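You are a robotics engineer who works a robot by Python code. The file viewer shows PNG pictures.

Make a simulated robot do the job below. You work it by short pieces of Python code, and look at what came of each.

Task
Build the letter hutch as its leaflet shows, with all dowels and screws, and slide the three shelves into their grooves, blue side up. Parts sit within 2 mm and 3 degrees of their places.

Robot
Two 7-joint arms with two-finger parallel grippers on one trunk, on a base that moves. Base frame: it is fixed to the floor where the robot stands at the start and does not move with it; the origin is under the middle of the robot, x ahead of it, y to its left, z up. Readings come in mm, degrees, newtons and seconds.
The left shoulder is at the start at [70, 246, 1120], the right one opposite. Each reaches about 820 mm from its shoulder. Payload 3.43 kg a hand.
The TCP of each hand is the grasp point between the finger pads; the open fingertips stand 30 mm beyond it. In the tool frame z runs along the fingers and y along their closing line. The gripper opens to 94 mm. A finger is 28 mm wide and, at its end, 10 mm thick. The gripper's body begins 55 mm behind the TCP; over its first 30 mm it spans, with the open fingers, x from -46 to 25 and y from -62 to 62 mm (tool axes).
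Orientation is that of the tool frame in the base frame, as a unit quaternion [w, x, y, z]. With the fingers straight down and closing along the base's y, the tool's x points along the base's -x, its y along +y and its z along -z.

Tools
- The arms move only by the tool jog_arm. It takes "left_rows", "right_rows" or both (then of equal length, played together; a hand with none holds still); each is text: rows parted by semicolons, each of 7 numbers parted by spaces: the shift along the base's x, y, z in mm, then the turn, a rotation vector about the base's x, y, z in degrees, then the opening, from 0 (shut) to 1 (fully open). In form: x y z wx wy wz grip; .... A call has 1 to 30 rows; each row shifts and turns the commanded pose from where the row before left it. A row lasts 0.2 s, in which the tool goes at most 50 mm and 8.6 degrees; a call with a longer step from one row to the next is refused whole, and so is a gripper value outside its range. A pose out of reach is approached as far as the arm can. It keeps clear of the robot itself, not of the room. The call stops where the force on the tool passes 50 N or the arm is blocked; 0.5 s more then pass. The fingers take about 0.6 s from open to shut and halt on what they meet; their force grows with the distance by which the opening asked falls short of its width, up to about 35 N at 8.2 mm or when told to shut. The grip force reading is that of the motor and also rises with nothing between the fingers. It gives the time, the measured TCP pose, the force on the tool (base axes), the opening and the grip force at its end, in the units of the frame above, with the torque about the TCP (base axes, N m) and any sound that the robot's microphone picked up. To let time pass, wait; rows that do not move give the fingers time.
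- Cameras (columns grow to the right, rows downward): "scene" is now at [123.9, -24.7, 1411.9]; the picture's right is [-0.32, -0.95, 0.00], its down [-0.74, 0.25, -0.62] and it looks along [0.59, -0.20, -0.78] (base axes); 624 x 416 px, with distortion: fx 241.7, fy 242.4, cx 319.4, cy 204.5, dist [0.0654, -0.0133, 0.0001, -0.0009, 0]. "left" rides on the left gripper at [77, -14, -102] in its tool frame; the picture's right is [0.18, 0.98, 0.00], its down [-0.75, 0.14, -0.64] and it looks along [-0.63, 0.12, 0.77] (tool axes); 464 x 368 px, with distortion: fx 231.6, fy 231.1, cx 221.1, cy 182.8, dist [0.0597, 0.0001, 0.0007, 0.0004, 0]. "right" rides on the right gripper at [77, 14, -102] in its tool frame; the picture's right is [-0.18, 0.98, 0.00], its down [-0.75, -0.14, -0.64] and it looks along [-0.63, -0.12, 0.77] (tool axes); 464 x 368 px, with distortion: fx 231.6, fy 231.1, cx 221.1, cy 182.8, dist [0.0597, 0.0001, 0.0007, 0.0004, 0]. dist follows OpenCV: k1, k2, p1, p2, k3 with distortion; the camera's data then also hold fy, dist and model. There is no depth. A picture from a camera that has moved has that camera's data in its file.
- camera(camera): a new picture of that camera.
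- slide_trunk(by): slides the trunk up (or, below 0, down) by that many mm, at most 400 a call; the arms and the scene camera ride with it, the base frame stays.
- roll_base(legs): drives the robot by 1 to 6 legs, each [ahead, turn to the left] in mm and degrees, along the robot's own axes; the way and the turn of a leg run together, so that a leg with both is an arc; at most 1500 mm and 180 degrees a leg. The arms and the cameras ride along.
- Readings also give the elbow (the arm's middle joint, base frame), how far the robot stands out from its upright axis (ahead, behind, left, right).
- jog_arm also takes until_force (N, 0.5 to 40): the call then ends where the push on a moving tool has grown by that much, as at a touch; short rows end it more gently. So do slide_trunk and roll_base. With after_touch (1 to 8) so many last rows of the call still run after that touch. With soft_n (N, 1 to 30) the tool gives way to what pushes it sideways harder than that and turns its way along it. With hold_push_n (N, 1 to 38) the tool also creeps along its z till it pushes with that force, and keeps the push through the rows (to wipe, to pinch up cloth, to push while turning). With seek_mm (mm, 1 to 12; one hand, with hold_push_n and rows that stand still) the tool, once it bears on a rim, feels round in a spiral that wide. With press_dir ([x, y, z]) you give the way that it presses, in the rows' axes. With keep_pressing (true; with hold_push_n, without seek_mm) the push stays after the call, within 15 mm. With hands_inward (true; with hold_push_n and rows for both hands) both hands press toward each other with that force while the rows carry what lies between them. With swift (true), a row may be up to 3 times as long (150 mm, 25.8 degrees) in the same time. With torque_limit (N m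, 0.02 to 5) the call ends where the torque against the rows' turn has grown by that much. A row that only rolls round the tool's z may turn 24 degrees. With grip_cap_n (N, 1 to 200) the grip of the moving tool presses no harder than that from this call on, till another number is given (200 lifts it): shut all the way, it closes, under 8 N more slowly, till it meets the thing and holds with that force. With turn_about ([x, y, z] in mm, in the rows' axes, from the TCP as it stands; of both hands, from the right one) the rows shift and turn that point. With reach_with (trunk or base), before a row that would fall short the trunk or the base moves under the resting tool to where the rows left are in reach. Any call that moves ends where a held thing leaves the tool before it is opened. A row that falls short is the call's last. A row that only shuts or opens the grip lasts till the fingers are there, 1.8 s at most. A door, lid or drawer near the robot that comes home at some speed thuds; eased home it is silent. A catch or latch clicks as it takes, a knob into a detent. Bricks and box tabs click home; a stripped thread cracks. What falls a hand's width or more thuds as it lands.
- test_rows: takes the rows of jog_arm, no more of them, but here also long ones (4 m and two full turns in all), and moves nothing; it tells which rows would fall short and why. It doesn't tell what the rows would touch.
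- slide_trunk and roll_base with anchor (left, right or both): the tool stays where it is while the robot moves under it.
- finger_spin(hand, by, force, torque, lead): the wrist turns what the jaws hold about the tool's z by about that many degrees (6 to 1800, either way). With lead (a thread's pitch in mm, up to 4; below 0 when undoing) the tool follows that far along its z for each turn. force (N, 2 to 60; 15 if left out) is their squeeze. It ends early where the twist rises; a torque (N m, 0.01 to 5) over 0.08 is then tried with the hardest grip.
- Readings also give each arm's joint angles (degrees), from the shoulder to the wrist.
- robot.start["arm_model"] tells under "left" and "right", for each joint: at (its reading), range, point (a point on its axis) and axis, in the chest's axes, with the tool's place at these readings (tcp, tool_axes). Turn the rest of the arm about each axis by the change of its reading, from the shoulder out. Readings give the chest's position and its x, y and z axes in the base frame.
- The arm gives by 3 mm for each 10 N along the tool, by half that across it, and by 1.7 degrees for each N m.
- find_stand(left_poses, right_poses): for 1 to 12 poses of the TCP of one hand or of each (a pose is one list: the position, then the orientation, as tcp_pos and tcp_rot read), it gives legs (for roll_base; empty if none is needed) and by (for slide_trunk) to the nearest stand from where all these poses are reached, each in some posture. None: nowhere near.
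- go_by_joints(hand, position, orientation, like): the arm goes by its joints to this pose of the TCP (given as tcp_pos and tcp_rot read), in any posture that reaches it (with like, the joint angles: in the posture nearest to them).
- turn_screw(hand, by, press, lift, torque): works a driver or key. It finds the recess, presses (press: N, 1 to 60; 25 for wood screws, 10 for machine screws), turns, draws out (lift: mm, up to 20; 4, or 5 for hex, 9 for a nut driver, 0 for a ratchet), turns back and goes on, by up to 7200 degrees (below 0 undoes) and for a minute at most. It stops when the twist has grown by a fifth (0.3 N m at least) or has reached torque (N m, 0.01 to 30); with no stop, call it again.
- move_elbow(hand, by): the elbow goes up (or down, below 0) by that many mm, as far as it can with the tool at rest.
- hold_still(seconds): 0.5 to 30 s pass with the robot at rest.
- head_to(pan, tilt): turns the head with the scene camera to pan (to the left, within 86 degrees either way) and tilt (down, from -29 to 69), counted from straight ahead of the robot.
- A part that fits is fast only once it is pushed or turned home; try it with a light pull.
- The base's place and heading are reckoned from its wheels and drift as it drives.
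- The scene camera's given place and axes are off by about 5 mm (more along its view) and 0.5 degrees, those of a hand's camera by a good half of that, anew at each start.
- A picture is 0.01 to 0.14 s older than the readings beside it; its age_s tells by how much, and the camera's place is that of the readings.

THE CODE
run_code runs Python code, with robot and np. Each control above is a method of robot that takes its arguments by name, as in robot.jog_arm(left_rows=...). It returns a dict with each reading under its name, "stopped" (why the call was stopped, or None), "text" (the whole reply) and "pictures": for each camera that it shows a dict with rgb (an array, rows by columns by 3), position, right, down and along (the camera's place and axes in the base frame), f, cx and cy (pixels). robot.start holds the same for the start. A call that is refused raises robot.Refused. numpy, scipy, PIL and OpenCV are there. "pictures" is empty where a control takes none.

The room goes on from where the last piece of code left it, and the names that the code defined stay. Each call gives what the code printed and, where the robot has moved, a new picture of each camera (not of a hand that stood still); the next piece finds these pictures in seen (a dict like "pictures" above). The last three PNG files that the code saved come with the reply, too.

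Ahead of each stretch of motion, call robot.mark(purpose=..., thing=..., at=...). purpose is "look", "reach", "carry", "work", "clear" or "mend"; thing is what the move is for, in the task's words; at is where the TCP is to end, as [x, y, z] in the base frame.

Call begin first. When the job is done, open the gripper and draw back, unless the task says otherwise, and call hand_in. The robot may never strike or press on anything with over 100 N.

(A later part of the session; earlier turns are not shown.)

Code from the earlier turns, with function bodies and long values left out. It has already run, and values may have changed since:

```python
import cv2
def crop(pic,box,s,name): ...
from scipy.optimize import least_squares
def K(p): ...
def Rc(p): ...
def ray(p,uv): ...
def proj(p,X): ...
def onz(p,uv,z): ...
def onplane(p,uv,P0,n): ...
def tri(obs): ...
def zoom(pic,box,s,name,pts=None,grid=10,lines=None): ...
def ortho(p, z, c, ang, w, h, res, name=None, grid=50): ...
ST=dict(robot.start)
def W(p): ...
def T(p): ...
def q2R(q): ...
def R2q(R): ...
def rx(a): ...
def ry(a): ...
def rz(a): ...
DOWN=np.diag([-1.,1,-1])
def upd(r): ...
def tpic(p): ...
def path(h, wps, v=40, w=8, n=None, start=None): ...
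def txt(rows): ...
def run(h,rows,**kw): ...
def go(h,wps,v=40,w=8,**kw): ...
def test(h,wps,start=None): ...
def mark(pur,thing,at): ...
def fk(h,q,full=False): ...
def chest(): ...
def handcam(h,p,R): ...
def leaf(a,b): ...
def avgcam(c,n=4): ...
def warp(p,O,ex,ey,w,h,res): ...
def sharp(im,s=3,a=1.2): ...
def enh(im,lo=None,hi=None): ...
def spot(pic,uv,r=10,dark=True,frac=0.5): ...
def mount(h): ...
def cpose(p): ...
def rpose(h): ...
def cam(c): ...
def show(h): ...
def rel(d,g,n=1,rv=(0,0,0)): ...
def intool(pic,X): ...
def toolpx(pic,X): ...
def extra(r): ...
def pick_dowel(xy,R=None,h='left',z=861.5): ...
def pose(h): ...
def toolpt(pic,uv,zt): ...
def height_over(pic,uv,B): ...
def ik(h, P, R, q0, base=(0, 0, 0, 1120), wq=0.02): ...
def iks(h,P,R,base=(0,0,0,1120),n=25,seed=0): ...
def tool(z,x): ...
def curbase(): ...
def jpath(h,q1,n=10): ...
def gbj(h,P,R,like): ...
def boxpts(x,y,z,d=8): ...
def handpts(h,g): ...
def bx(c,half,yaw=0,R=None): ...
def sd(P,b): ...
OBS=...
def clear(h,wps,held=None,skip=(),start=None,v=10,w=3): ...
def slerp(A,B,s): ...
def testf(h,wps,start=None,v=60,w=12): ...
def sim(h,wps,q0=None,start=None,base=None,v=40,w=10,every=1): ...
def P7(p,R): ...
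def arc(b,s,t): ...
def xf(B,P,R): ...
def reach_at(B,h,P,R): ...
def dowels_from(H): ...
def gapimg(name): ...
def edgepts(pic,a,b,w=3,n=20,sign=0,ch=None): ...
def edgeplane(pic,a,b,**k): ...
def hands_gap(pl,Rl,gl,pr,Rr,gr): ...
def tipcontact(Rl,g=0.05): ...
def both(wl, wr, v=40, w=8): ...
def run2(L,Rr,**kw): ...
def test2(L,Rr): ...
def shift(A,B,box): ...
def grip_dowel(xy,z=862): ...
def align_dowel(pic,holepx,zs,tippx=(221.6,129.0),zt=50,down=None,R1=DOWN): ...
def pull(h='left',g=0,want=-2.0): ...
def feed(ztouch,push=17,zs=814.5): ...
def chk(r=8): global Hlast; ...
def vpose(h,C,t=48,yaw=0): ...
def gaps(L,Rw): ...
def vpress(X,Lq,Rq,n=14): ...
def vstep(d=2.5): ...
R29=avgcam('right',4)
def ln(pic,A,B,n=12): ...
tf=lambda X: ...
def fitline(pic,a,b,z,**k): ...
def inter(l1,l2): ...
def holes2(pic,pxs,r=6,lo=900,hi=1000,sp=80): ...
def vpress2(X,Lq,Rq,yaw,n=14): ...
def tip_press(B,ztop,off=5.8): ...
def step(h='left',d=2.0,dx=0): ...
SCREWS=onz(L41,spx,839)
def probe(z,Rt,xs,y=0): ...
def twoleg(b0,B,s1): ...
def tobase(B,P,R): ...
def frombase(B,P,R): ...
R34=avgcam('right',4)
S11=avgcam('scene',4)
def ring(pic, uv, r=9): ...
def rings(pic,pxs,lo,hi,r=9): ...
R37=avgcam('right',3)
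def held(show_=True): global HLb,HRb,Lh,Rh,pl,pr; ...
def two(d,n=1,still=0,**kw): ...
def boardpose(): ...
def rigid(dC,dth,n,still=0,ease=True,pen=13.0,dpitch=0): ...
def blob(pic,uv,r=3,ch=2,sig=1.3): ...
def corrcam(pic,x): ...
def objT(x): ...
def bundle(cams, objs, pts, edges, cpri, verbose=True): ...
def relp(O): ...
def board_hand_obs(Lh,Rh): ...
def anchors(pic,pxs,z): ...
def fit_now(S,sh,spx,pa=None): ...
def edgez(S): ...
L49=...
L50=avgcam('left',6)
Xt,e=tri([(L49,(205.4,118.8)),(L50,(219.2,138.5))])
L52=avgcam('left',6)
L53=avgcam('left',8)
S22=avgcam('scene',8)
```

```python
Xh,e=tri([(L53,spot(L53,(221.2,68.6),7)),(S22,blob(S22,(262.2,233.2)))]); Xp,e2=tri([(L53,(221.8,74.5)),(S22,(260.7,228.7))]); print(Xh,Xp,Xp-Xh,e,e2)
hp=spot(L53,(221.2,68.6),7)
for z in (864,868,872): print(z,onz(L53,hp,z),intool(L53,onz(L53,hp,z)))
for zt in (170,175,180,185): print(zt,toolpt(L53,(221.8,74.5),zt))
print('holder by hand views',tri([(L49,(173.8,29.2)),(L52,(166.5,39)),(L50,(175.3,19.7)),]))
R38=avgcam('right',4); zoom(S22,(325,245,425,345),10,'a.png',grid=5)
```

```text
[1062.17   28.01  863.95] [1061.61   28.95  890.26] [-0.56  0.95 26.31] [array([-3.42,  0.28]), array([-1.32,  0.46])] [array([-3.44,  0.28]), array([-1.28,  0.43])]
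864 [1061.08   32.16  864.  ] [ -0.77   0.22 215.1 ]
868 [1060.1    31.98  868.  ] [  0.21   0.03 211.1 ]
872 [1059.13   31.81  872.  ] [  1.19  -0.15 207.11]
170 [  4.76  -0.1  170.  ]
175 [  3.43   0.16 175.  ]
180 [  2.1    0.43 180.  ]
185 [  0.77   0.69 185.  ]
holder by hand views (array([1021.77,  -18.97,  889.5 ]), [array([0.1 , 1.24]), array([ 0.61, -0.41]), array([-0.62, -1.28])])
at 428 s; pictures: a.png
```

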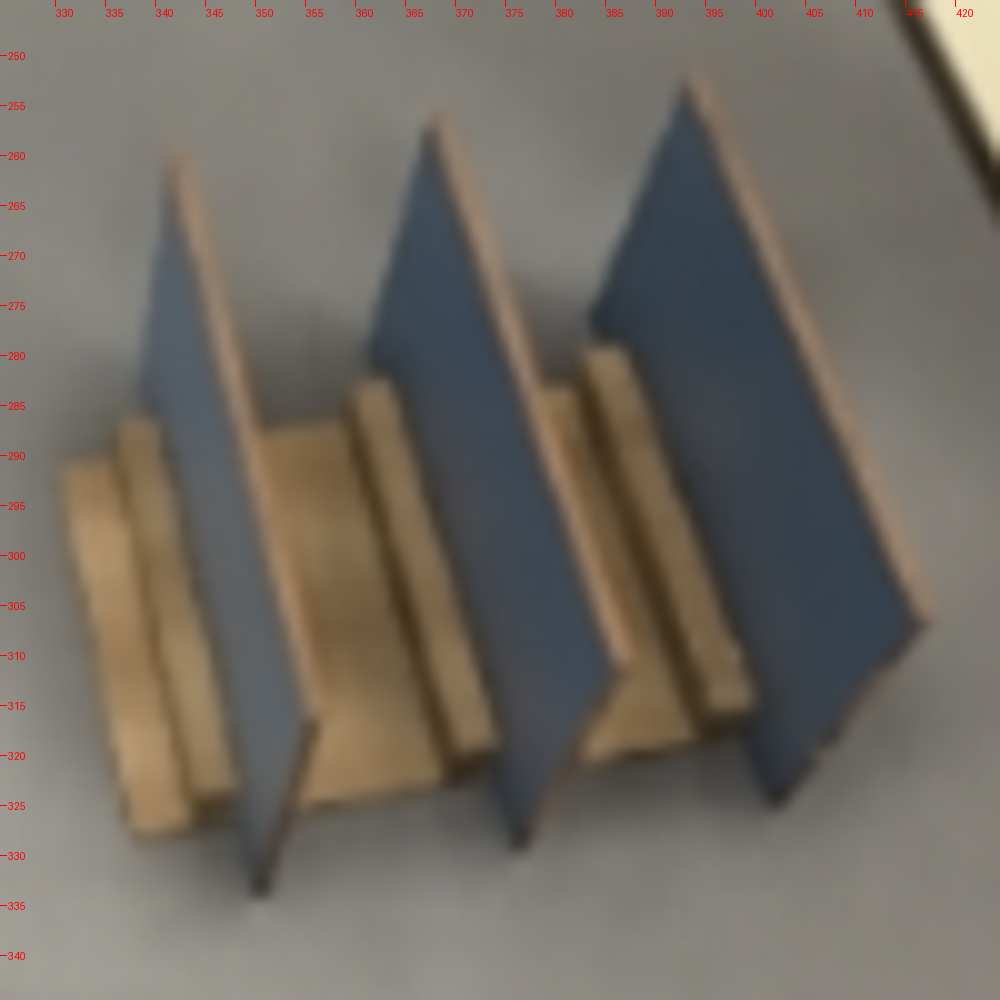

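```python
BIT=np.array([0.8,0.7,185.]); HOLDER=onz(L53,hp,868)
def shelf_fit(pic,c4,zb):
    # corners: top rear, top front, bottom front, bottom rear of the blue face
    def P(x):
        R=rz(x[4])@rx(x[5]); o=np.array([x[0],x[1],zb]); return o+np.array([[x[2],0,x[3]],[0,0,x[3]],[0,0,0],[x[2],0,0]])@R.T
    s=least_squares(lambda x:np.r_[(proj(pic,P(x))-np.array(c4)).ravel(),x[5]*.3],[750,-300,140,140,0,0]); return s.x.round(1),s.fun.round(1)
for zb in (806,812):
    print(zb,shelf_fit(S22,[(392.7,251.8),(416,306.8),(401.5,325.5),(382.8,277)],zb))
    print(zb,shelf_fit(S22,[(367.2,256),(385.5,311.5),(375.7,330),(360.5,281)],zb))
    print(zb,shelf_fit(S11,[(389.8,271.2),(412.3,334.3),(397.7,349.5),(379.5,294)],zb))
zoom(R37,(0,0,1,1),1,'x.png') if False else None
zoom(R34,(0,0,130,100),8,'a.png'); zoom(R29,(210,20,320,150),7,'b.png')
```

```text
806 (array([ 750. , -329.9,  137.7,  141.8,    0.6,   -0.8]), array([-0.1,  0.4,  0.1, -0.4, -0.2,  0.4,  0.1, -0.4, -0.2]))
806 (array([ 749.7, -259.3,  135.7,  142.9,    0.4,   -0.6]), array([-0.2,  0.3,  0.2, -0.3, -0.2,  0.4,  0.2, -0.3, -0.2]))
806 (array([ 749. , -331.2,  139.1,  138.4,   -0.1,   -0.4]), array([-0.2,  0.2,  0.2, -0.3, -0.3,  0.3,  0.3, -0.2, -0.1]))
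812 (array([ 748.7, -327.8,  136.5,  140.6,    0.6,   -0.8]), array([-0.1,  0.4,  0.1, -0.4, -0.2,  0.4,  0.1, -0.4, -0.2]))
812 (array([ 748.4, -257.8,  134.5,  141.7,    0.4,   -0.6]), array([-0.2,  0.3,  0.2, -0.3, -0.2,  0.4,  0.2, -0.3, -0.2]))
812 (array([ 748. , -329.4,  137.9,  137.2,   -0.1,   -0.4]), array([-0.2,  0.2,  0.2, -0.3, -0.3,  0.3,  0.3, -0.2, -0.1]))
at 428 s; pictures: a.png, b.png
```

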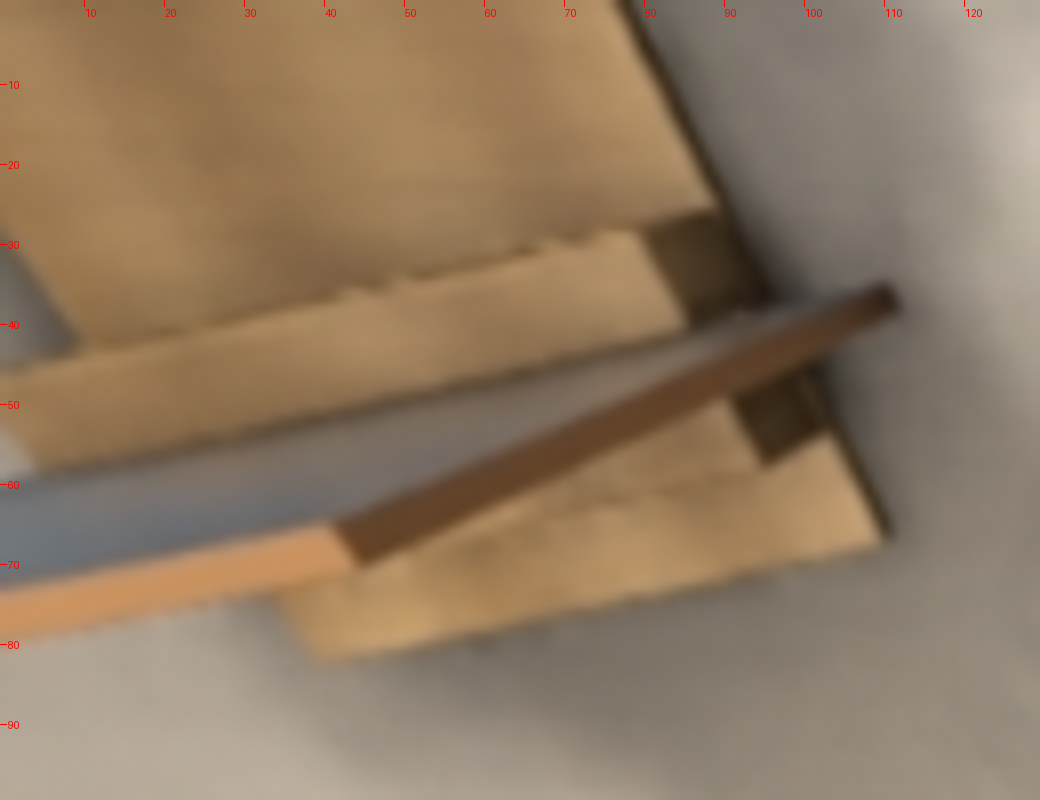

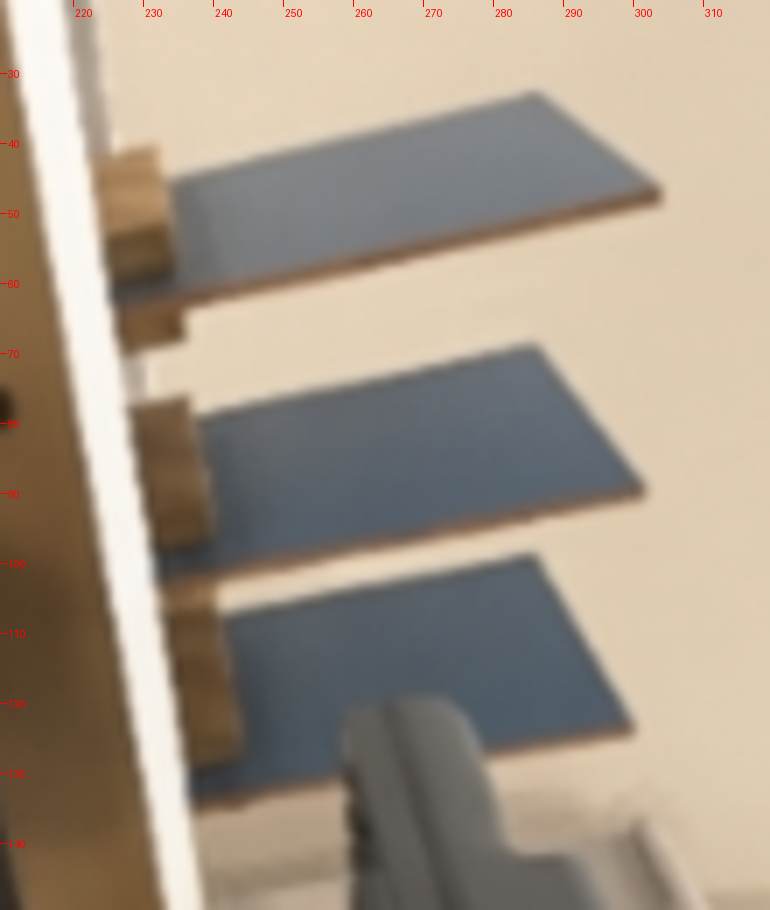

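```python
PU=tool([1,0,0],[0,0,1])
qL0=np.array(ST['left_joint angles']); qR0=np.array(ST['right_joint angles'])
def chk_stand(B):
    print('stand',B); q=qL0
    for P in ([636,456,1024],[604,396,1070],[527,318,1200],[607,315,1155],[516,30,1200],[596,27,1155],[596,27,1200]):
        q,e,el=ik('left',P,DOWN,q,B); print('  L',P,q.round(0),round(e,1),el.round(0))
    q=np.array([1.1,52.6,103.6,108.9,-111.3,103.4,-90.])
    for P,R in (([430,33,885],PU),([505,31,885],PU),([765,-190,880],PU),([765,-330,880],PU)):
        q,e,el=ik('right',P,rz(-2)@R,q,B); print('  R',P,q.round(0),round(e,1),el.round(0))
for B in ((75,3,11,1210),(110,20,15,1210),(90,60,15,1210)): chk_stand(B)
```

```text
stand (75, 3, 11, 1210)
  L [636, 456, 1024] [118.  27.  29.  58. -17. -82.  21.] 0.0 [ 317.  420. 1311.]
  L [604, 396, 1070] [131.  27.  27.  76. -18. -80.  30.] 0.0 [ 286.  416. 1365.]
  L [527, 318, 1200] [156.  26.  28.  94.  -7. -92.  44.] 0.0 [ 205.  397. 1442.]
  L [607, 315, 1155] [139.  18.  31.  75.  -7. -90.  39.] 0.0 [ 281.  372. 1404.]
  L [516, 30, 1200] [151.  -6.  49.  82.   8. -89.  66.] 0.0 [ 258.  237. 1451.]
  L [596, 27, 1155] [136. -14.  44.  62.   6. -92.  63.] 0.0 [ 319.  210. 1392.]
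  L [596, 27, 1200] [ 137.  -14.   45.   56.   10. -101.   66.] 0.0 [ 313.  208. 1398.]
  R [430, 33, 885] [  22.   22.   85.  107. -117.  133.   47.] 0.0 [ 307. -283.  949.]
  R [505, 31, 885] [  32.   23.   86.  103. -101.  125.   57.] 0.0 [ 349. -285.  973.]
  R [765, -190, 880] [ 46.  48.  95.  83. -67.  70. 107.] 0.0 [ 382. -388. 1063.]
  R [765, -330, 880] [ 45.  62.  93.  80. -74.  60. 128.] 0.0 [ 350. -442. 1099.]
stand (110, 20, 15, 1210)
  L [636, 456, 1024] [121.  25.  30.  67. -20. -78.  23.] 0.0 [ 321.  443. 1329.]
  L [604, 396, 1070] [134.  24.  29.  83. -19. -77.  32.] 0.0 [ 292.  433. 1378.]
  L [527, 318, 1200] [157.  24.  32.  99.  -6. -90.  46.] 0.0 [ 210.  410. 1450.]
  L [607, 315, 1155] [141.  16.  34.  81.  -8. -88.  41.] 0.0 [ 287.  388. 1415.]
  L [516, 30, 1200] [154.  -9.  54.  84.   9. -88.  68.] 0.0 [ 268.  247. 1455.]
  L [596, 27, 1155] [139. -18.  48.  65.   6. -90.  64.] 0.0 [ 328.  221. 1400.]
  L [596, 27, 1200] [140. -17.  50.  59.  11. -99.  67.] 0.0 [ 322.  220. 1406.]
  R [430, 33, 885] [  24.   24.   77.  111. -136.  158.   30.] 0.0 [ 368. -262.  956.]
  R [505, 31, 885] [  43.   26.   70.  110. -118.  159.   38.] 0.0 [ 439. -252. 1002.]
  R [765, -190, 880] [ 57.  59.  74.  94. -67.  84. 109.] 0.0 [ 439. -388. 1109.]
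  R [765, -330, 880] [ 57.  73.  71.  90. -74.  72. 131.] 0.0 [ 396. -436. 1141.]
stand (90, 60, 15, 1210)
  L [636, 456, 1024] [119.  19.  31.  64. -18. -79.  27.] 0.0 [ 319.  460. 1325.]
  L [604, 396, 1070] [131.  18.  32.  79. -17. -78.  35.] 0.0 [ 293.  449. 1375.]
  L [527, 318, 1200] [153.  19.  36.  94.  -4. -90.  48.] 0.0 [ 215.  428. 1450.]
  L [607, 315, 1155] [138.  10.  37.  75.  -5. -89.  44.] 0.0 [ 289.  403. 1408.]
  L [516, 30, 1200] [149. -16.  55.  72.  11. -93.  72.] 0.0 [ 270.  254. 1433.]
  L [596, 27, 1155] [ 123.  -21.   65.   48.   -9. -105.   78.] 0.0 [ 345.  250. 1342.]
  L [596, 27, 1200] [ 117.  -21.   83.   40.  -19. -122.   89.] 0.2 [ 353.  249. 1325.]
  R [430, 33, 885] [  24.   33.   78.  116. -130.  150.   39.] 0.0 [ 353. -264.  972.]
  R [505, 31, 885] [  39.   36.   74.  114. -109.  143.   52.] 0.0 [ 406. -261. 1009.]
  R [765, -190, 880] [ 53.  62.  80.  90. -68.  76. 116.] 0.0 [ 406. -361. 1109.]
  R [765, -330, 880] [ 53.  73.  77.  82. -77.  66. 139.] 0.0 [ 373. -398. 1137.]
at 428 s; pictures: none, as the robot has not moved
```

```python
mark('carry','electric screwdriver',[604,396,1070])
wl=[([1052,-20,1135],rz(-0.5)@DOWN,0),([1035,-60,1190],rz(-8)@DOWN,0)]
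t=testf('left',wl); print(t)
back2=[[-314.4,-5.7],[-70,25.6]]; b1=curbase(); b=b1
for s,tt in back2:
    for f in (.25,.5,.75,1):
        bb=arc(b,s*f,tt*f); print(np.round(bb[:3]),frombase(bb,*tobase(b1,*wl[-1][:2]))[0].round())
    b=bb
if 'every row' in t:
    go('left',wl,v=35); show('left')
    r=upd(robot.roll_base(legs=back2)); print(r['stopped'],extra(r),curbase()); show('left'); show('right')
    S23=avgcam('scene',8); L54=avgcam('left',6); ortho(S23,970,(560,175),0,420,220,0.4,'a.png',grid=20)
```

```text
every row is in reach
[382. -51. -10.] [ 957.  -61. 1190.]
[305. -35. -12.] [ 880.  -60. 1190.]
[228. -18. -13.] [ 802.  -57. 1190.]
[152.   1. -15.] [ 725.  -53. 1190.]
[135.   4.  -8.] [ 710.   15. 1190.]
[117.   6.  -2.] [ 688.   81. 1190.]
[100.   5.   5.] [ 659.  143. 1190.]
[83.  3. 11.] [ 622.  202. 1190.]
left pos [1031.82  -61.98 1191.53] read [1031.98  -61.77 1191.4 ] z [-0.002, 0.002, -1.0] y [0.138, 0.99, 0.002] F [ 0.7 -0.7 -3.9] Tq [ 0.03  0.01 -0.01] open 46.3 34.5 
   j [140.3, 5.1, 35.6, 69.3, 3.1, -95.5, 61.1] elb [ 767.51  143.05 1414.6 ] stop None
None [] (np.float64(87.83647703060014), np.float64(2.2256016833331325), np.float64(10.460947273577055), np.float64(1210.5))
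left pos [ 627.31  197.39 1190.69] read [ 627.96  197.14 1191.1 ] z [-0.002, 0.001, -1.0] y [-0.199, 0.98, 0.001] F [ 0.62 -0.51 -3.1 ] Tq [0.   0.   0.01] open 46.3 34.2 
   j [139.5, 6.0, 37.1, 69.4, 1.5, -95.9, 62.2] elb [ 310.99  309.08 1412.9 ] stop None
right pos [ 587.41 -183.53 1056.05] read [ 587.39 -183.27 1055.9 ] z [-0.003, -0.004, -1.0] y [0.637, 0.771, -0.005] F [-0.32 -0.01  0.3 ] Tq [-0.02  0.02 -0.01] open 42.2 0.0 
   j [85.1, 66.0, 102.0, 114.0, 49.5, 121.3, -123.8] elb [ 388.71 -449.24 1202.5 ] stop None
at 434 s; pictures: scene, right, left, a.png
```

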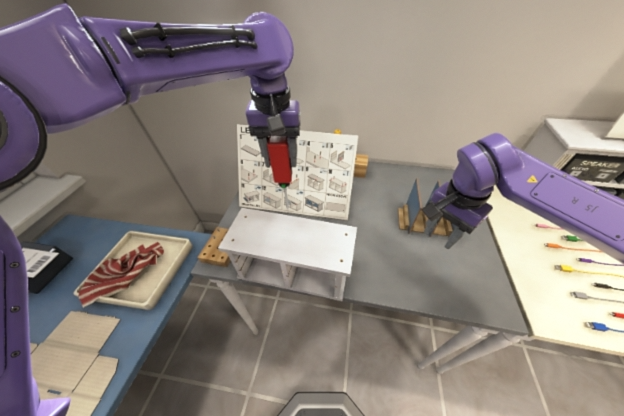

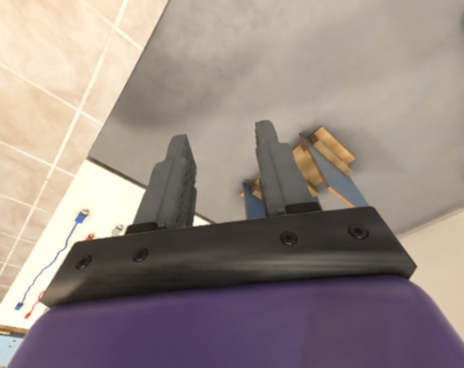

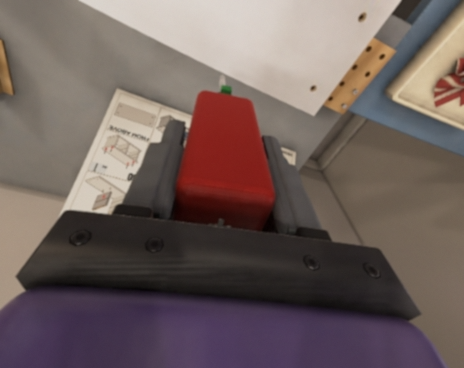

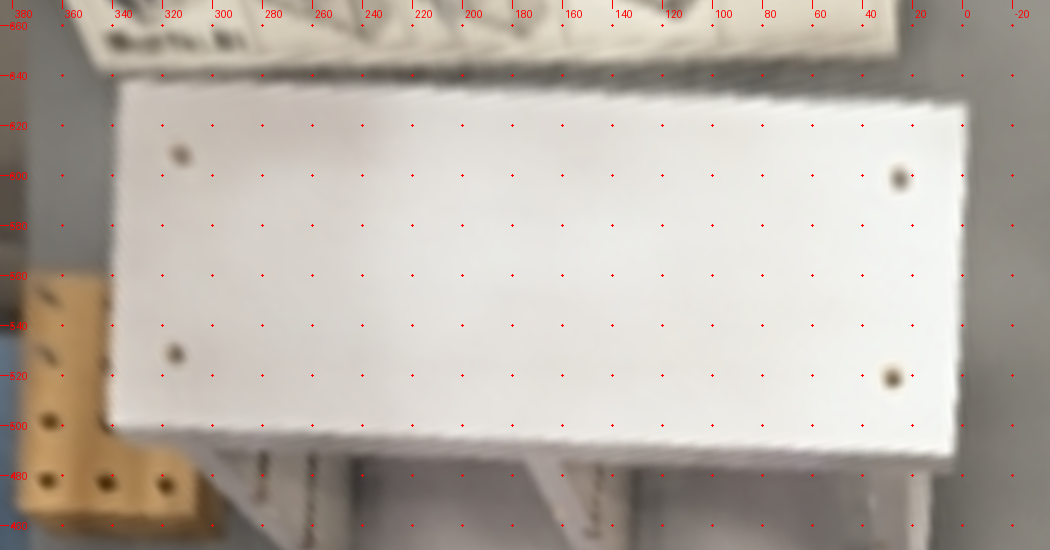

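```python
YH=-1.7; PD=rz(YH)@tool([1,0,0],[0,0,-1])
OBS['hutch']=bx([562,175,885],[70,170,85],YH)
for k in ('sideL','sideR','div','bottom'): OBS.pop(k,None)
def tilt(t,yaw=YH): return rz(yaw)@ry(-t)@DOWN
print(tilt(90).round(2),PD.round(2))
wr=[([600,-140,960],tilt(35,-10),.45),([540,-110,900],tilt(70,0),.45),([440,-60,885],tilt(88,2),.45),([435,36,885],PD,.45)]
sim('right',wr+[([503,33.5,885],PD,.45)],every=2); clear('right',wr); print(testf('right',wr+[([503,33.5,885],PD,.45)]))
SC=onz(L54,[(342.5,105.5),(354,92)],839); print('screws seen',SC, SCREWS)
zoom(L54,(290,0,420,130),7,'a.png')
```

```text
[[-0.    0.03  1.  ]
 [ 0.    1.   -0.03]
 [-1.    0.   -0.  ]] [[ 0.    0.03  1.  ]
 [ 0.    1.   -0.03]
 [-1.    0.    0.  ]]
0 [ 590. -175. 1037.] [  83.   66.  100.  118.   44.  116. -122.] 0.0 [ 390. -449. 1198.]
2 [ 595. -157.  998.] [  80.   65.   95.  125.   29.  107. -120.] 0.0 [ 393. -445. 1186.]
4 [ 600. -140.  960.] [  75.   63.   87.  129.    9.   99. -117.] 0.0 [ 397. -439. 1169.]
6 [ 570. -125.  930.] [  69.   61.   76.  135.  -25.  102. -107.] 0.0 [ 395. -434. 1143.]
8 [ 540. -110.  900.] [  60.   54.   66.  131.  -63.  113. -104.] 0.0 [ 399. -413. 1105.]
10 [473. -77. 890.] [  44.   44.   67.  126.  -98.  134. -119.] 0.0 [ 381. -379. 1039.]
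12 [438. -28. 885.] [  31.   33.   74.  117. -116.  139. -131.] 0.0 [ 349. -337.  985.]
14 [435.  36. 885.] [  27.   20.   80.  106. -119.  141. -137.] 0.0 [ 334. -274.  956.]
16 [503.  34. 885.] [  37.   21.   78.  103. -103.  134. -126.] 0.0 [ 379. -275.  985.]
   clear ('hand', 'hutch') (np.float64(19.1), [438.0, -22.0, 885.0])
every row is in reach
screws seen [[632.34 457.69 839.  ]
 [604.29 459.41 839.  ]] [[603.65 396.21 839.  ]
 [634.12 395.13 839.  ]
 [606.73 455.79 839.  ]
 [635.79 455.36 839.  ]]
at 434 s; pictures: scene, a.png
```

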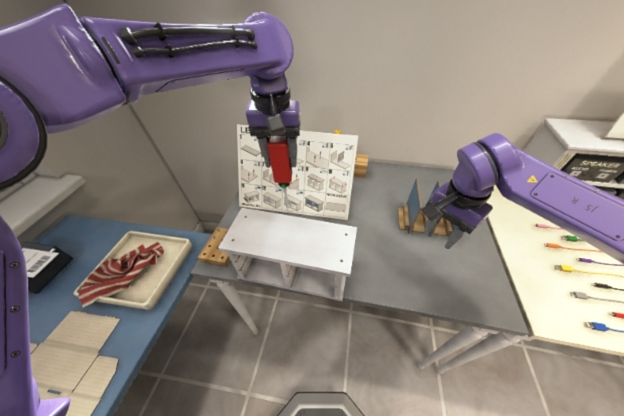

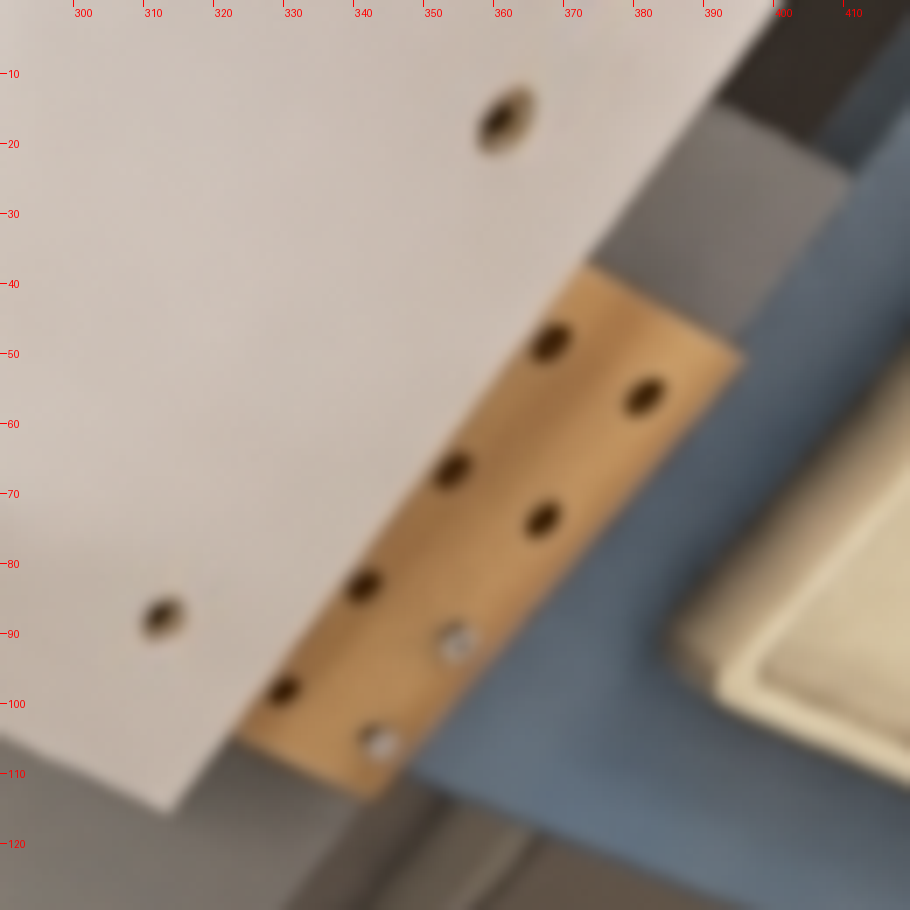

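```python
mark('reach','first screw',[604,398,1042])
wl=[([615,320,1190],rz(4)@DOWN,0),([605,395,1170],DOWN,0),([604.3,398,1090],DOWN,0),([604.3,398,1042],DOWN,0)]
L,Rr=both(wl,wr,v=42,w=8.4); t=test2(L,Rr); print(t,len(L))
if 'every row' in t:
    run2(L,Rr); show('left'); show('right')
    L55=avgcam('left',8); R39=avgcam('right',6); zoom(L55,(185,40,275,120),11,'a.png',grid=5,pts=[toolpx(L55,BIT)]); zoom(R39,(0,0,464,240),2,'b.png',grid=20)
```

```text
every row is in reach 17
left pos [ 602.81  398.53 1043.01] read [ 603.3   398.68 1044.1 ] z [-0.003, -0.004, -1.0] y [-0.005, 1.0, -0.004] F [-0.84 -0.32 -3.1 ] Tq [-0.01 -0.   -0.03] open 46.3 34.5 
   j [130.4, 31.6, 28.7, 81.2, -24.8, -77.3, 32.4] elb [ 292.51  433.95 1353.7 ] stop None
right pos [433.64  35.81 885.62] read [432.78  35.34 886.  ] z [1.0, -0.03, 0.002] y [0.03, 1.0, 0.004] F [ 0.17 -1.01  0.4 ] Tq [-0.02 -0.02  0.  ] open 42.2 0.0 
   j [25.5, 20.2, 80.9, 106.6, -119.1, 139.4, -136.2] elb [ 330.89 -275.73  952.  ] stop None
at 438 s; pictures: scene, right, left, a.png, b.png
```

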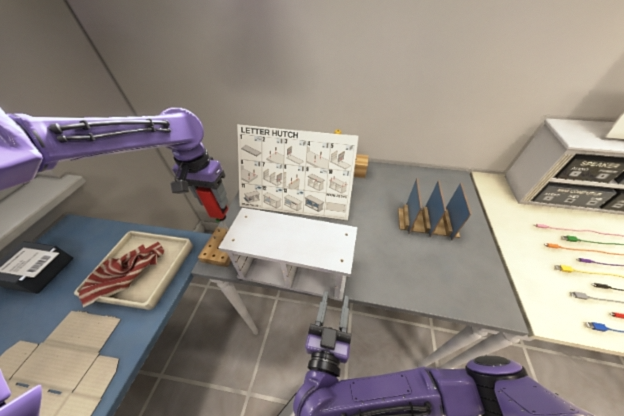

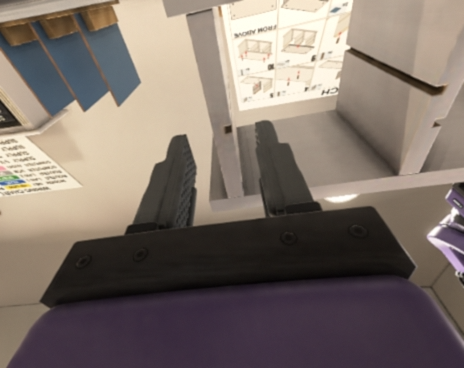

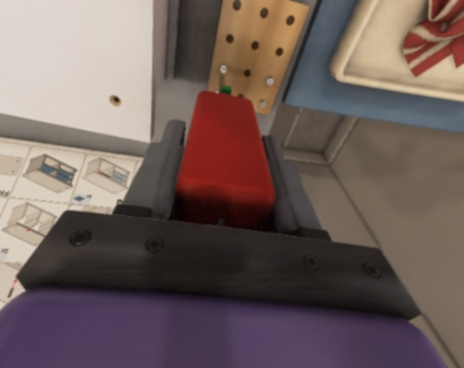

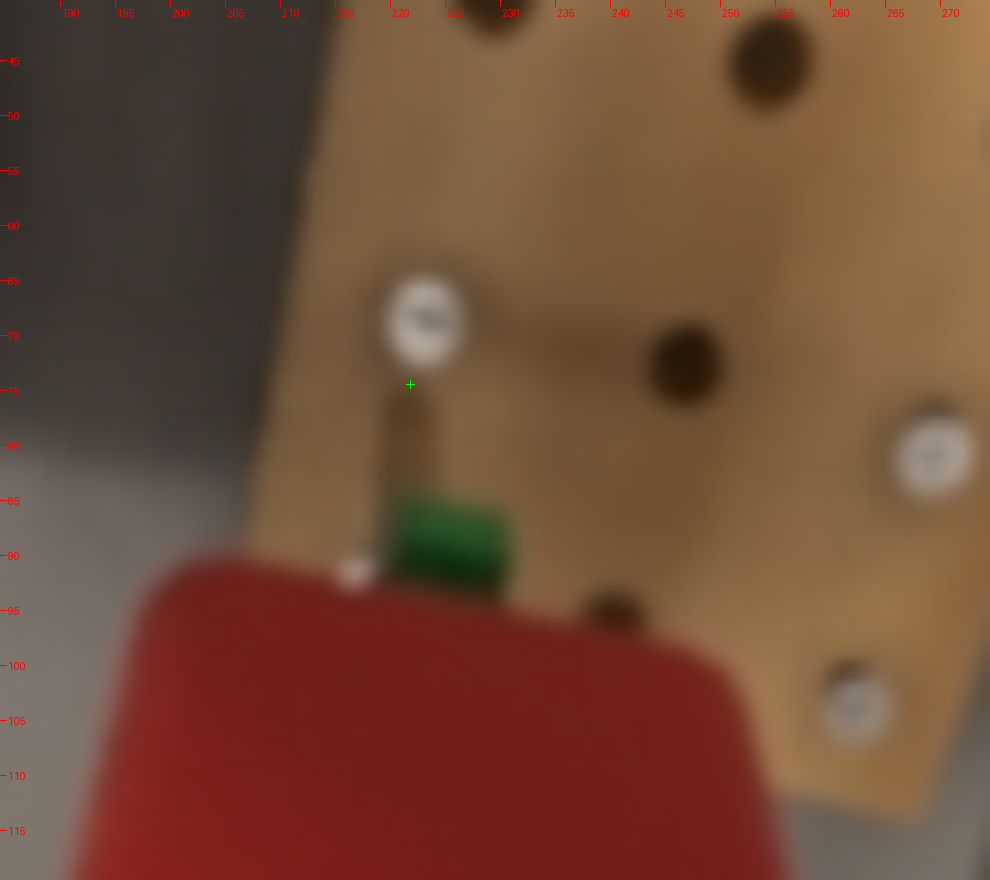

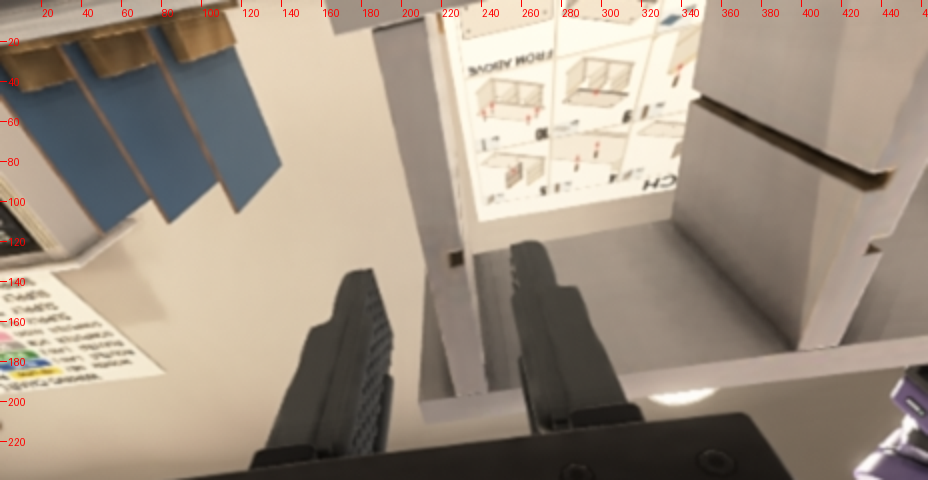

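```python
R39=avgcam('right',12); qq=dict(R39); qq['rgb']=enh(R39['rgb'],40,220)
zoom(qq,(155,0,245,40),12,'a.png',grid=5); zoom(qq,(200,110,280,215),9,'b.png',grid=5); zoom(qq,(380,70,464,195),8,'c.png',grid=5)
```

```text
at 438 s; pictures: a.png, b.png, c.png
```

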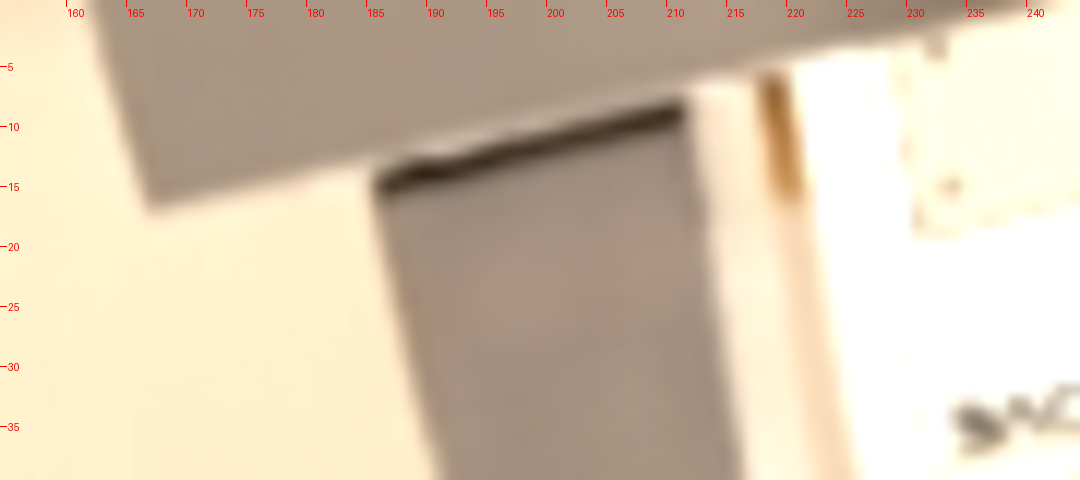

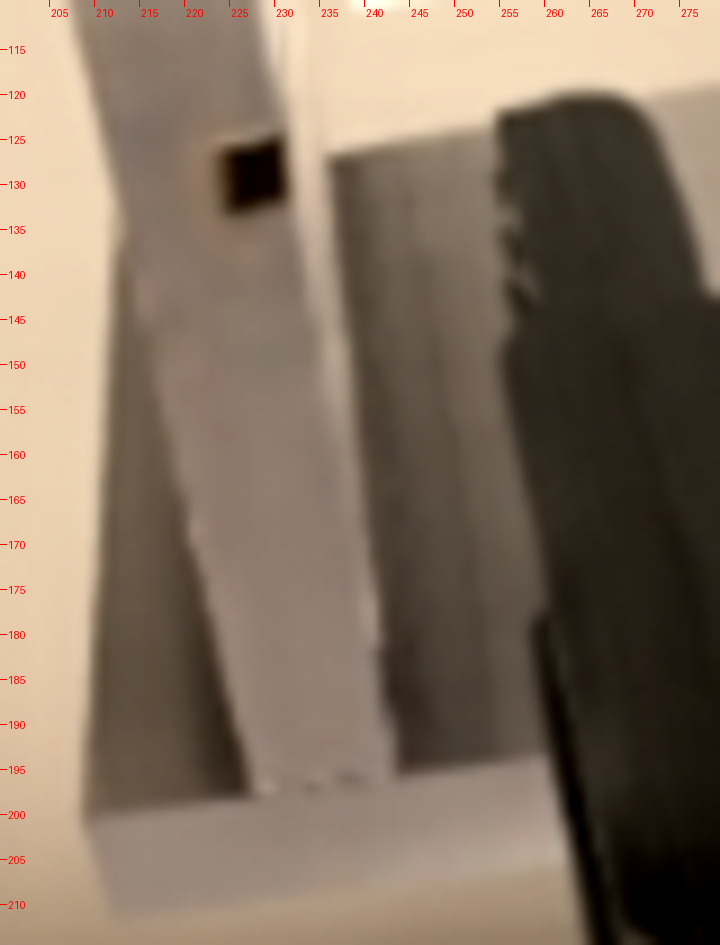

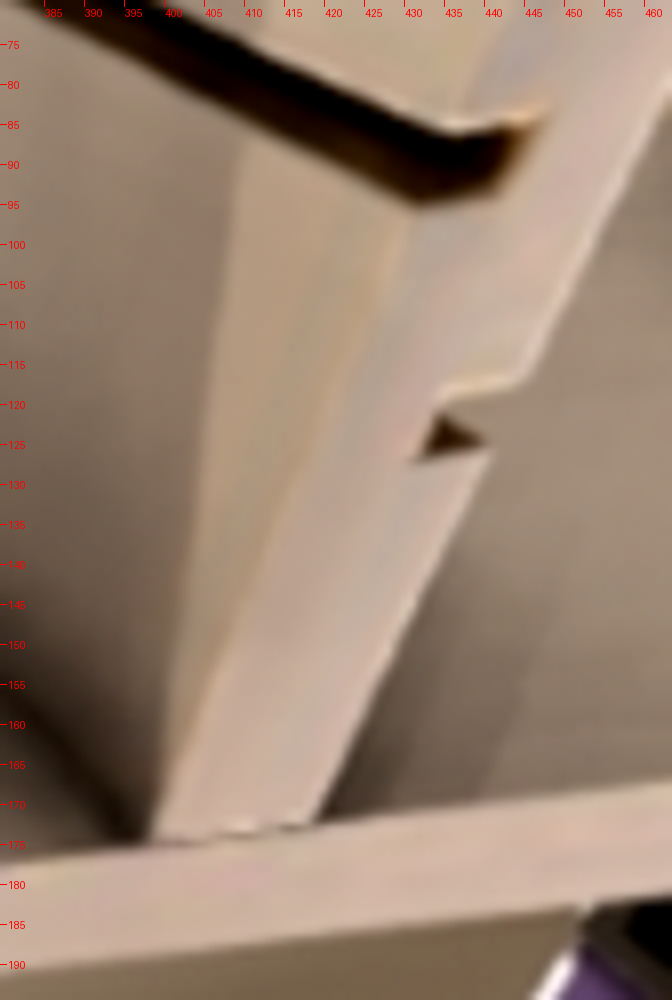

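```python
g=cv2.cvtColor(R39['rgb'],cv2.COLOR_RGB2GRAY).astype(float)
for u in (190,196,202,208): print(u,g[2:22,u].astype(int).tolist())
n0,P0_=edgeplane(R39,(169,16.3),(183,13.2),w=3,n=6); n1,P1_=edgeplane(R39,(222,4.3),(236,1.3),w=2,n=6)
cf=np.polyfit(np.r_[P0_[:,0],P1_[:,0]],np.r_[P0_[:,1],P1_[:,1]],1); print('board top edge row at 199',np.polyval(cf,199))
P2=edgepts(R39,(190,15.2),(208,11),w=1.6,n=8,sign=1); c2=np.polyfit(P2[:,0],P2[:,1],1); print('panel bottom row',np.polyval(c2,199))
nrm=rz(YH)@np.array([1,0,0]); F0=np.array([488.5,33,0])
for uu in (486,489,492):
    F0[0]=uu; a=onplane(R39,[(199,np.polyval(cf,199)),(199,np.polyval(c2,199)),(235,196.7),(227,125.3),(227.8,132.8),(236.5,208.3)],F0,nrm); w=onplane(R39,[(186.2,18),(212,12),(227.3,195),(243.3,193),(223.8,129),(231.2,128)],F0,nrm)
    print(uu,a[:,2].round(1),'v',w[:,1].round(1))
```

```text
190 [149, 149, 150, 149, 150, 150, 150, 149, 150, 159, 166, 105, 67, 102, 131, 141, 143, 142, 143, 143]
196 [150, 150, 150, 150, 149, 149, 148, 151, 160, 148, 91, 83, 116, 135, 140, 141, 143, 144, 145, 146]
202 [151, 151, 151, 150, 149, 149, 154, 157, 123, 85, 101, 129, 141, 143, 144, 145, 146, 147, 146, 146]
208 [151, 151, 151, 150, 151, 157, 149, 96, 79, 114, 136, 142, 143, 145, 146, 147, 148, 148, 149, 149]
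board top edge row at 199 9.752356832710618
panel bottom row 13.010027560924676
486 [816.8 818.  953.8 883.  888.9 969.1] v [28.5 42.5 27.9 42.5 36.6 42. ]
489 [816.9 818.2 956.6 884.5 890.5 972.3] v [28.  42.3 27.4 42.3 36.3 41.8]
492 [817.1 818.4 959.4 885.9 892.1 975.4] v [27.5 42.1 26.9 42.  36.  41.5]
at 438 s; pictures: none, as the robot has not moved
```

```python
mark('reach','right side panel, to steady the hutch',[503,34,872])
P70=tilt(70); go('right',[([452,35,882],P70,.45)],v=20,w=7); show('right')
R40=avgcam('right',12); qq=dict(R40); qq['rgb']=enh(R40['rgb'],30,230); zoom(qq,(140,0,464,220),3,'a.png',grid=20)
```

```text
right pos [453.94  35.82 883.07] read [454.28  35.99 883.9 ] z [0.94, -0.027, -0.341] y [0.027, 1.0, -0.004] F [ 1.34  0.41 -0.1 ] Tq [-0.03 -0.02  0.01] open 42.2 0.1 
   j [32.5, 22.9, 83.7, 116.5, -91.6, 137.7, -136.1] elb [ 359.42 -285.03  973.  ] stop None
at 439 s; pictures: scene, right, a.png
```

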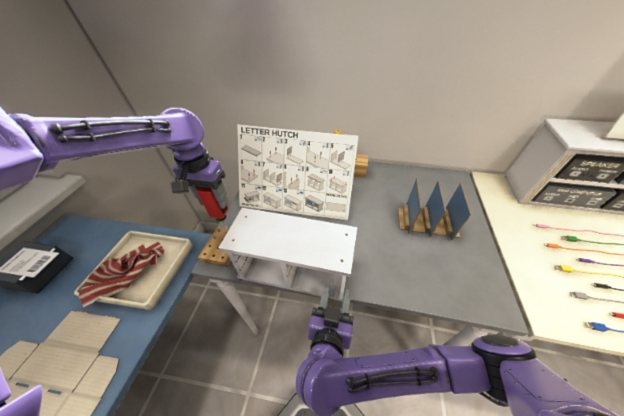

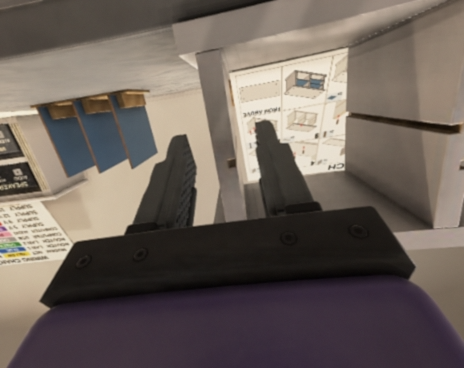

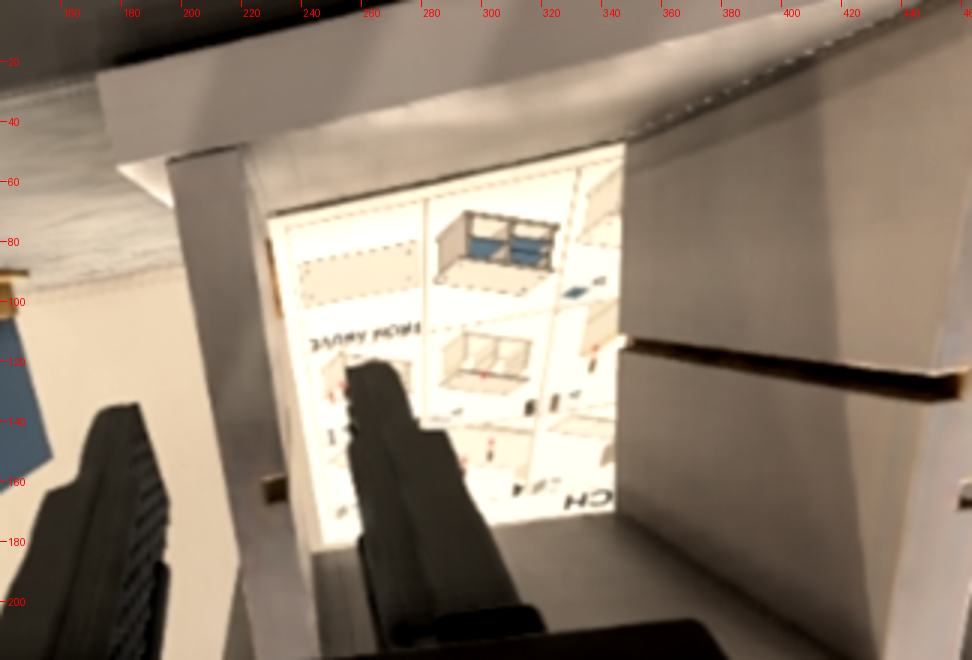

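```python
e1=onplane(R40,edgepts(R40,(200,75),(216,165),w=3,n=6),[490,0,0],nrm); e2=onplane(R40,edgepts(R40,(222.5,60),(240,185),w=2,n=6),[490,0,0],nrm); print(e1[:,1].round(1),e2[:,1].round(1),R40['tcp'][0])
def tipnow(pic): p,R=pic['tcp']; return p+R@BIT
def bright(pic,uv,r=7): return spot(pic,uv,r,dark=False,frac=.45)
sp0=np.array([223.1,68.7]); Sx=onz(L55,sp0,839); d=Sx-tipnow(L55); print('screw',Sx,'offset',d); d[2]+=6
pr_=R40['tcp'][0]; vc=(np.median(e1[:,1])+7.4)-1.1-0.3; dr=np.array([500,vc,873])-pr_; print(dr)
run2(rel(d,0,3)+rel([0,0,0],0,1),rel(dr,.4,3)+rel([0,0,0],.3,1))
run('right',rel([0,0,0],.25,1)+rel([0,0,0],0,3)); show('right'); show('left')
L56=avgcam('left',8); zoom(L56,(200,55,250,100),20,'a.png',grid=5,pts=[toolpx(L56,BIT)])
```

```text
[27.2 27.3 27.3 27.1 27.2 27.2] [43.3 42.3 42.2 42.1 42.1 41.8] [453.61  35.66 882.25]
screw [599.09 399.53 839.  ] offset [ -1.87   1.19 -17.91]
[46.39 -2.47 -9.25]
right pos [498.43  32.88 872.75] read [497.16  32.53 873.5 ] z [0.94, -0.027, -0.341] y [0.026, 1.0, -0.006] F [-1.04 -0.08 -0.6 ] Tq [ 0.03 -0.02 -0.02] open 19.2 35.2 
   j [38.2, 24.6, 83.8, 112.6, -79.1, 129.0, -126.6] elb [ 383.55 -285.94  992.  ] stop None
left pos [ 602.11  399.37 1029.58] read [ 602.66  399.51 1030.  ] z [-0.003, -0.005, -1.0] y [-0.003, 1.0, -0.005] F [ 0.47  0.18 -2.6 ] Tq [ 0.02  0.04 -0.01] open 46.3 34.3 
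   j [129.5, 31.8, 28.1, 81.8, -25.9, -75.3, 31.8] elb [ 293.    434.35 1349.8 ] stop None
at 442 s; pictures: scene, right, left, a.png
```

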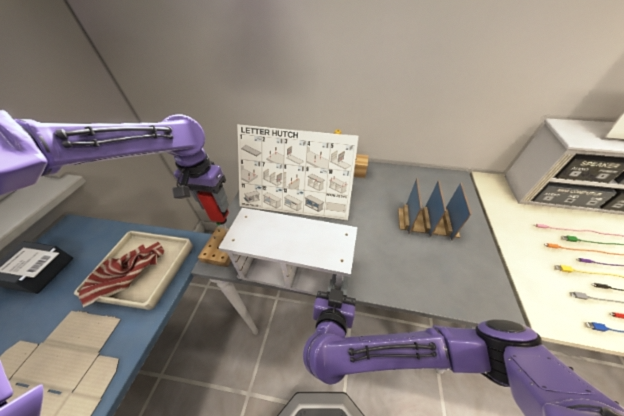

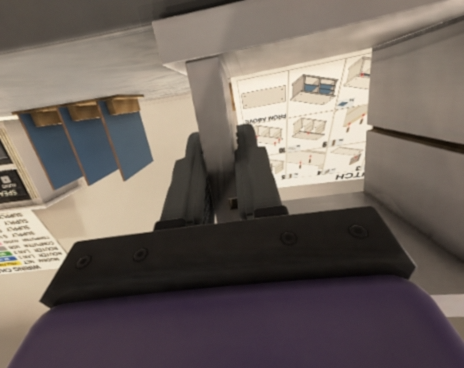

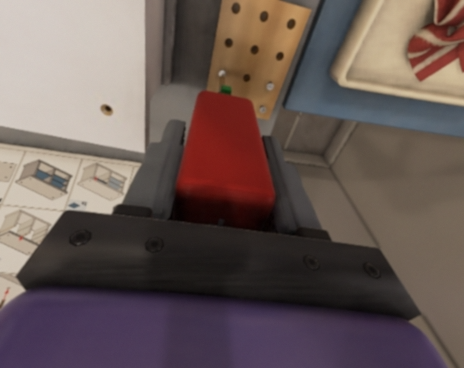

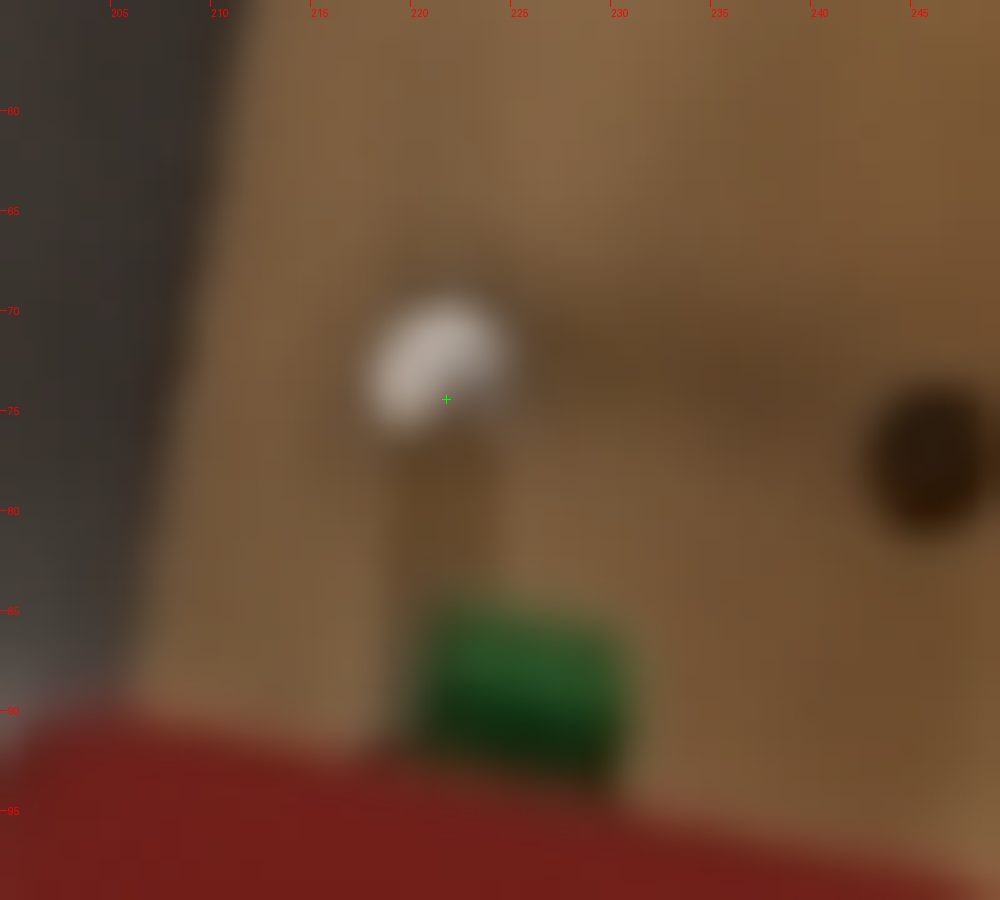

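```python
mark('work','first screw: take it on the bit',[602,399,1042])
print(toolpt(L56,(221.4,73.1),190.5))
r=upd(robot.turn_screw(hand='left',by=360,press=6,lift=20)); print(r['text']); show('left')
L57=avgcam('left',8); zoom(L57,(200,50,250,100),18,'a.png',grid=5,pts=[toolpx(L57,BIT)])
```

```text
[  0.7    0.24 190.5 ]
t: 479.4
left_tcp_pos: [703.6, 156.4, 1041.3]
left_tcp_rot: [0.003, 0.687, 0.727, -0.002]
left_force: [-0.2, -0.1, -2.3]
left_mean force: [-0.05, 0.21, -3.32]
left_wrist_torque: [-0.01, 0.01, -0.03]
left_opening: 46.3
left_grasp_force: 34.6
left_joint angles: [126.1, 38.5, 38.6, 82.6, -33.2, -82.6, -27.0]
left_elbow: [431.3, 326.3, 1328.3]
right_tcp_pos: [475.6, -147.6, 874.2]
right_tcp_rot: [0.562, 0.16, 0.803, -0.114]
right_force: [-2.7, -1.5, 2.5]
right_mean force: [-1.41, -1.15, 1.31]
right_wrist_torque: [0.07, 0.31, 0.14]
right_opening: 19.2
right_grasp_force: 34.9
right_joint angles: [38.2, 24.5, 83.9, 112.7, -79.3, 129.3, -126.7]
right_elbow: [255.6, -404.4, 992.0]
trunk travel left (down, up): [-789.0, 51.0]
robot x, y, heading: [79.4, -27.4, -10.5]
stands out: [636.0, 272.0, 491.0, 399.0]
chest position: [82.2, -28.0, 1209.5]
chest axes: [[0.9832, -0.1827, -0.0003], [0.1827, 0.9832, -0.0001], [0.0003, 0.0001, 1.0]]
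head pan, tilt: [0.0, 48.0]
turned: 0.0
left pos [ 599.9   398.64 1040.97] read [ 600.82  398.16 1041.3 ] z [0.005, -0.006, -1.0] y [0.912, 0.41, 0.002] F [-0.15 -0.17 -2.3 ] Tq [-0.01  0.01 -0.03] open 46.3 34.6 
   j [126.1, 38.5, 38.6, 82.6, -33.2, -82.6, -27.0] elb [ 285.72  459.19 1328.3 ] stop None
at 479 s; pictures: scene, left, a.png
```

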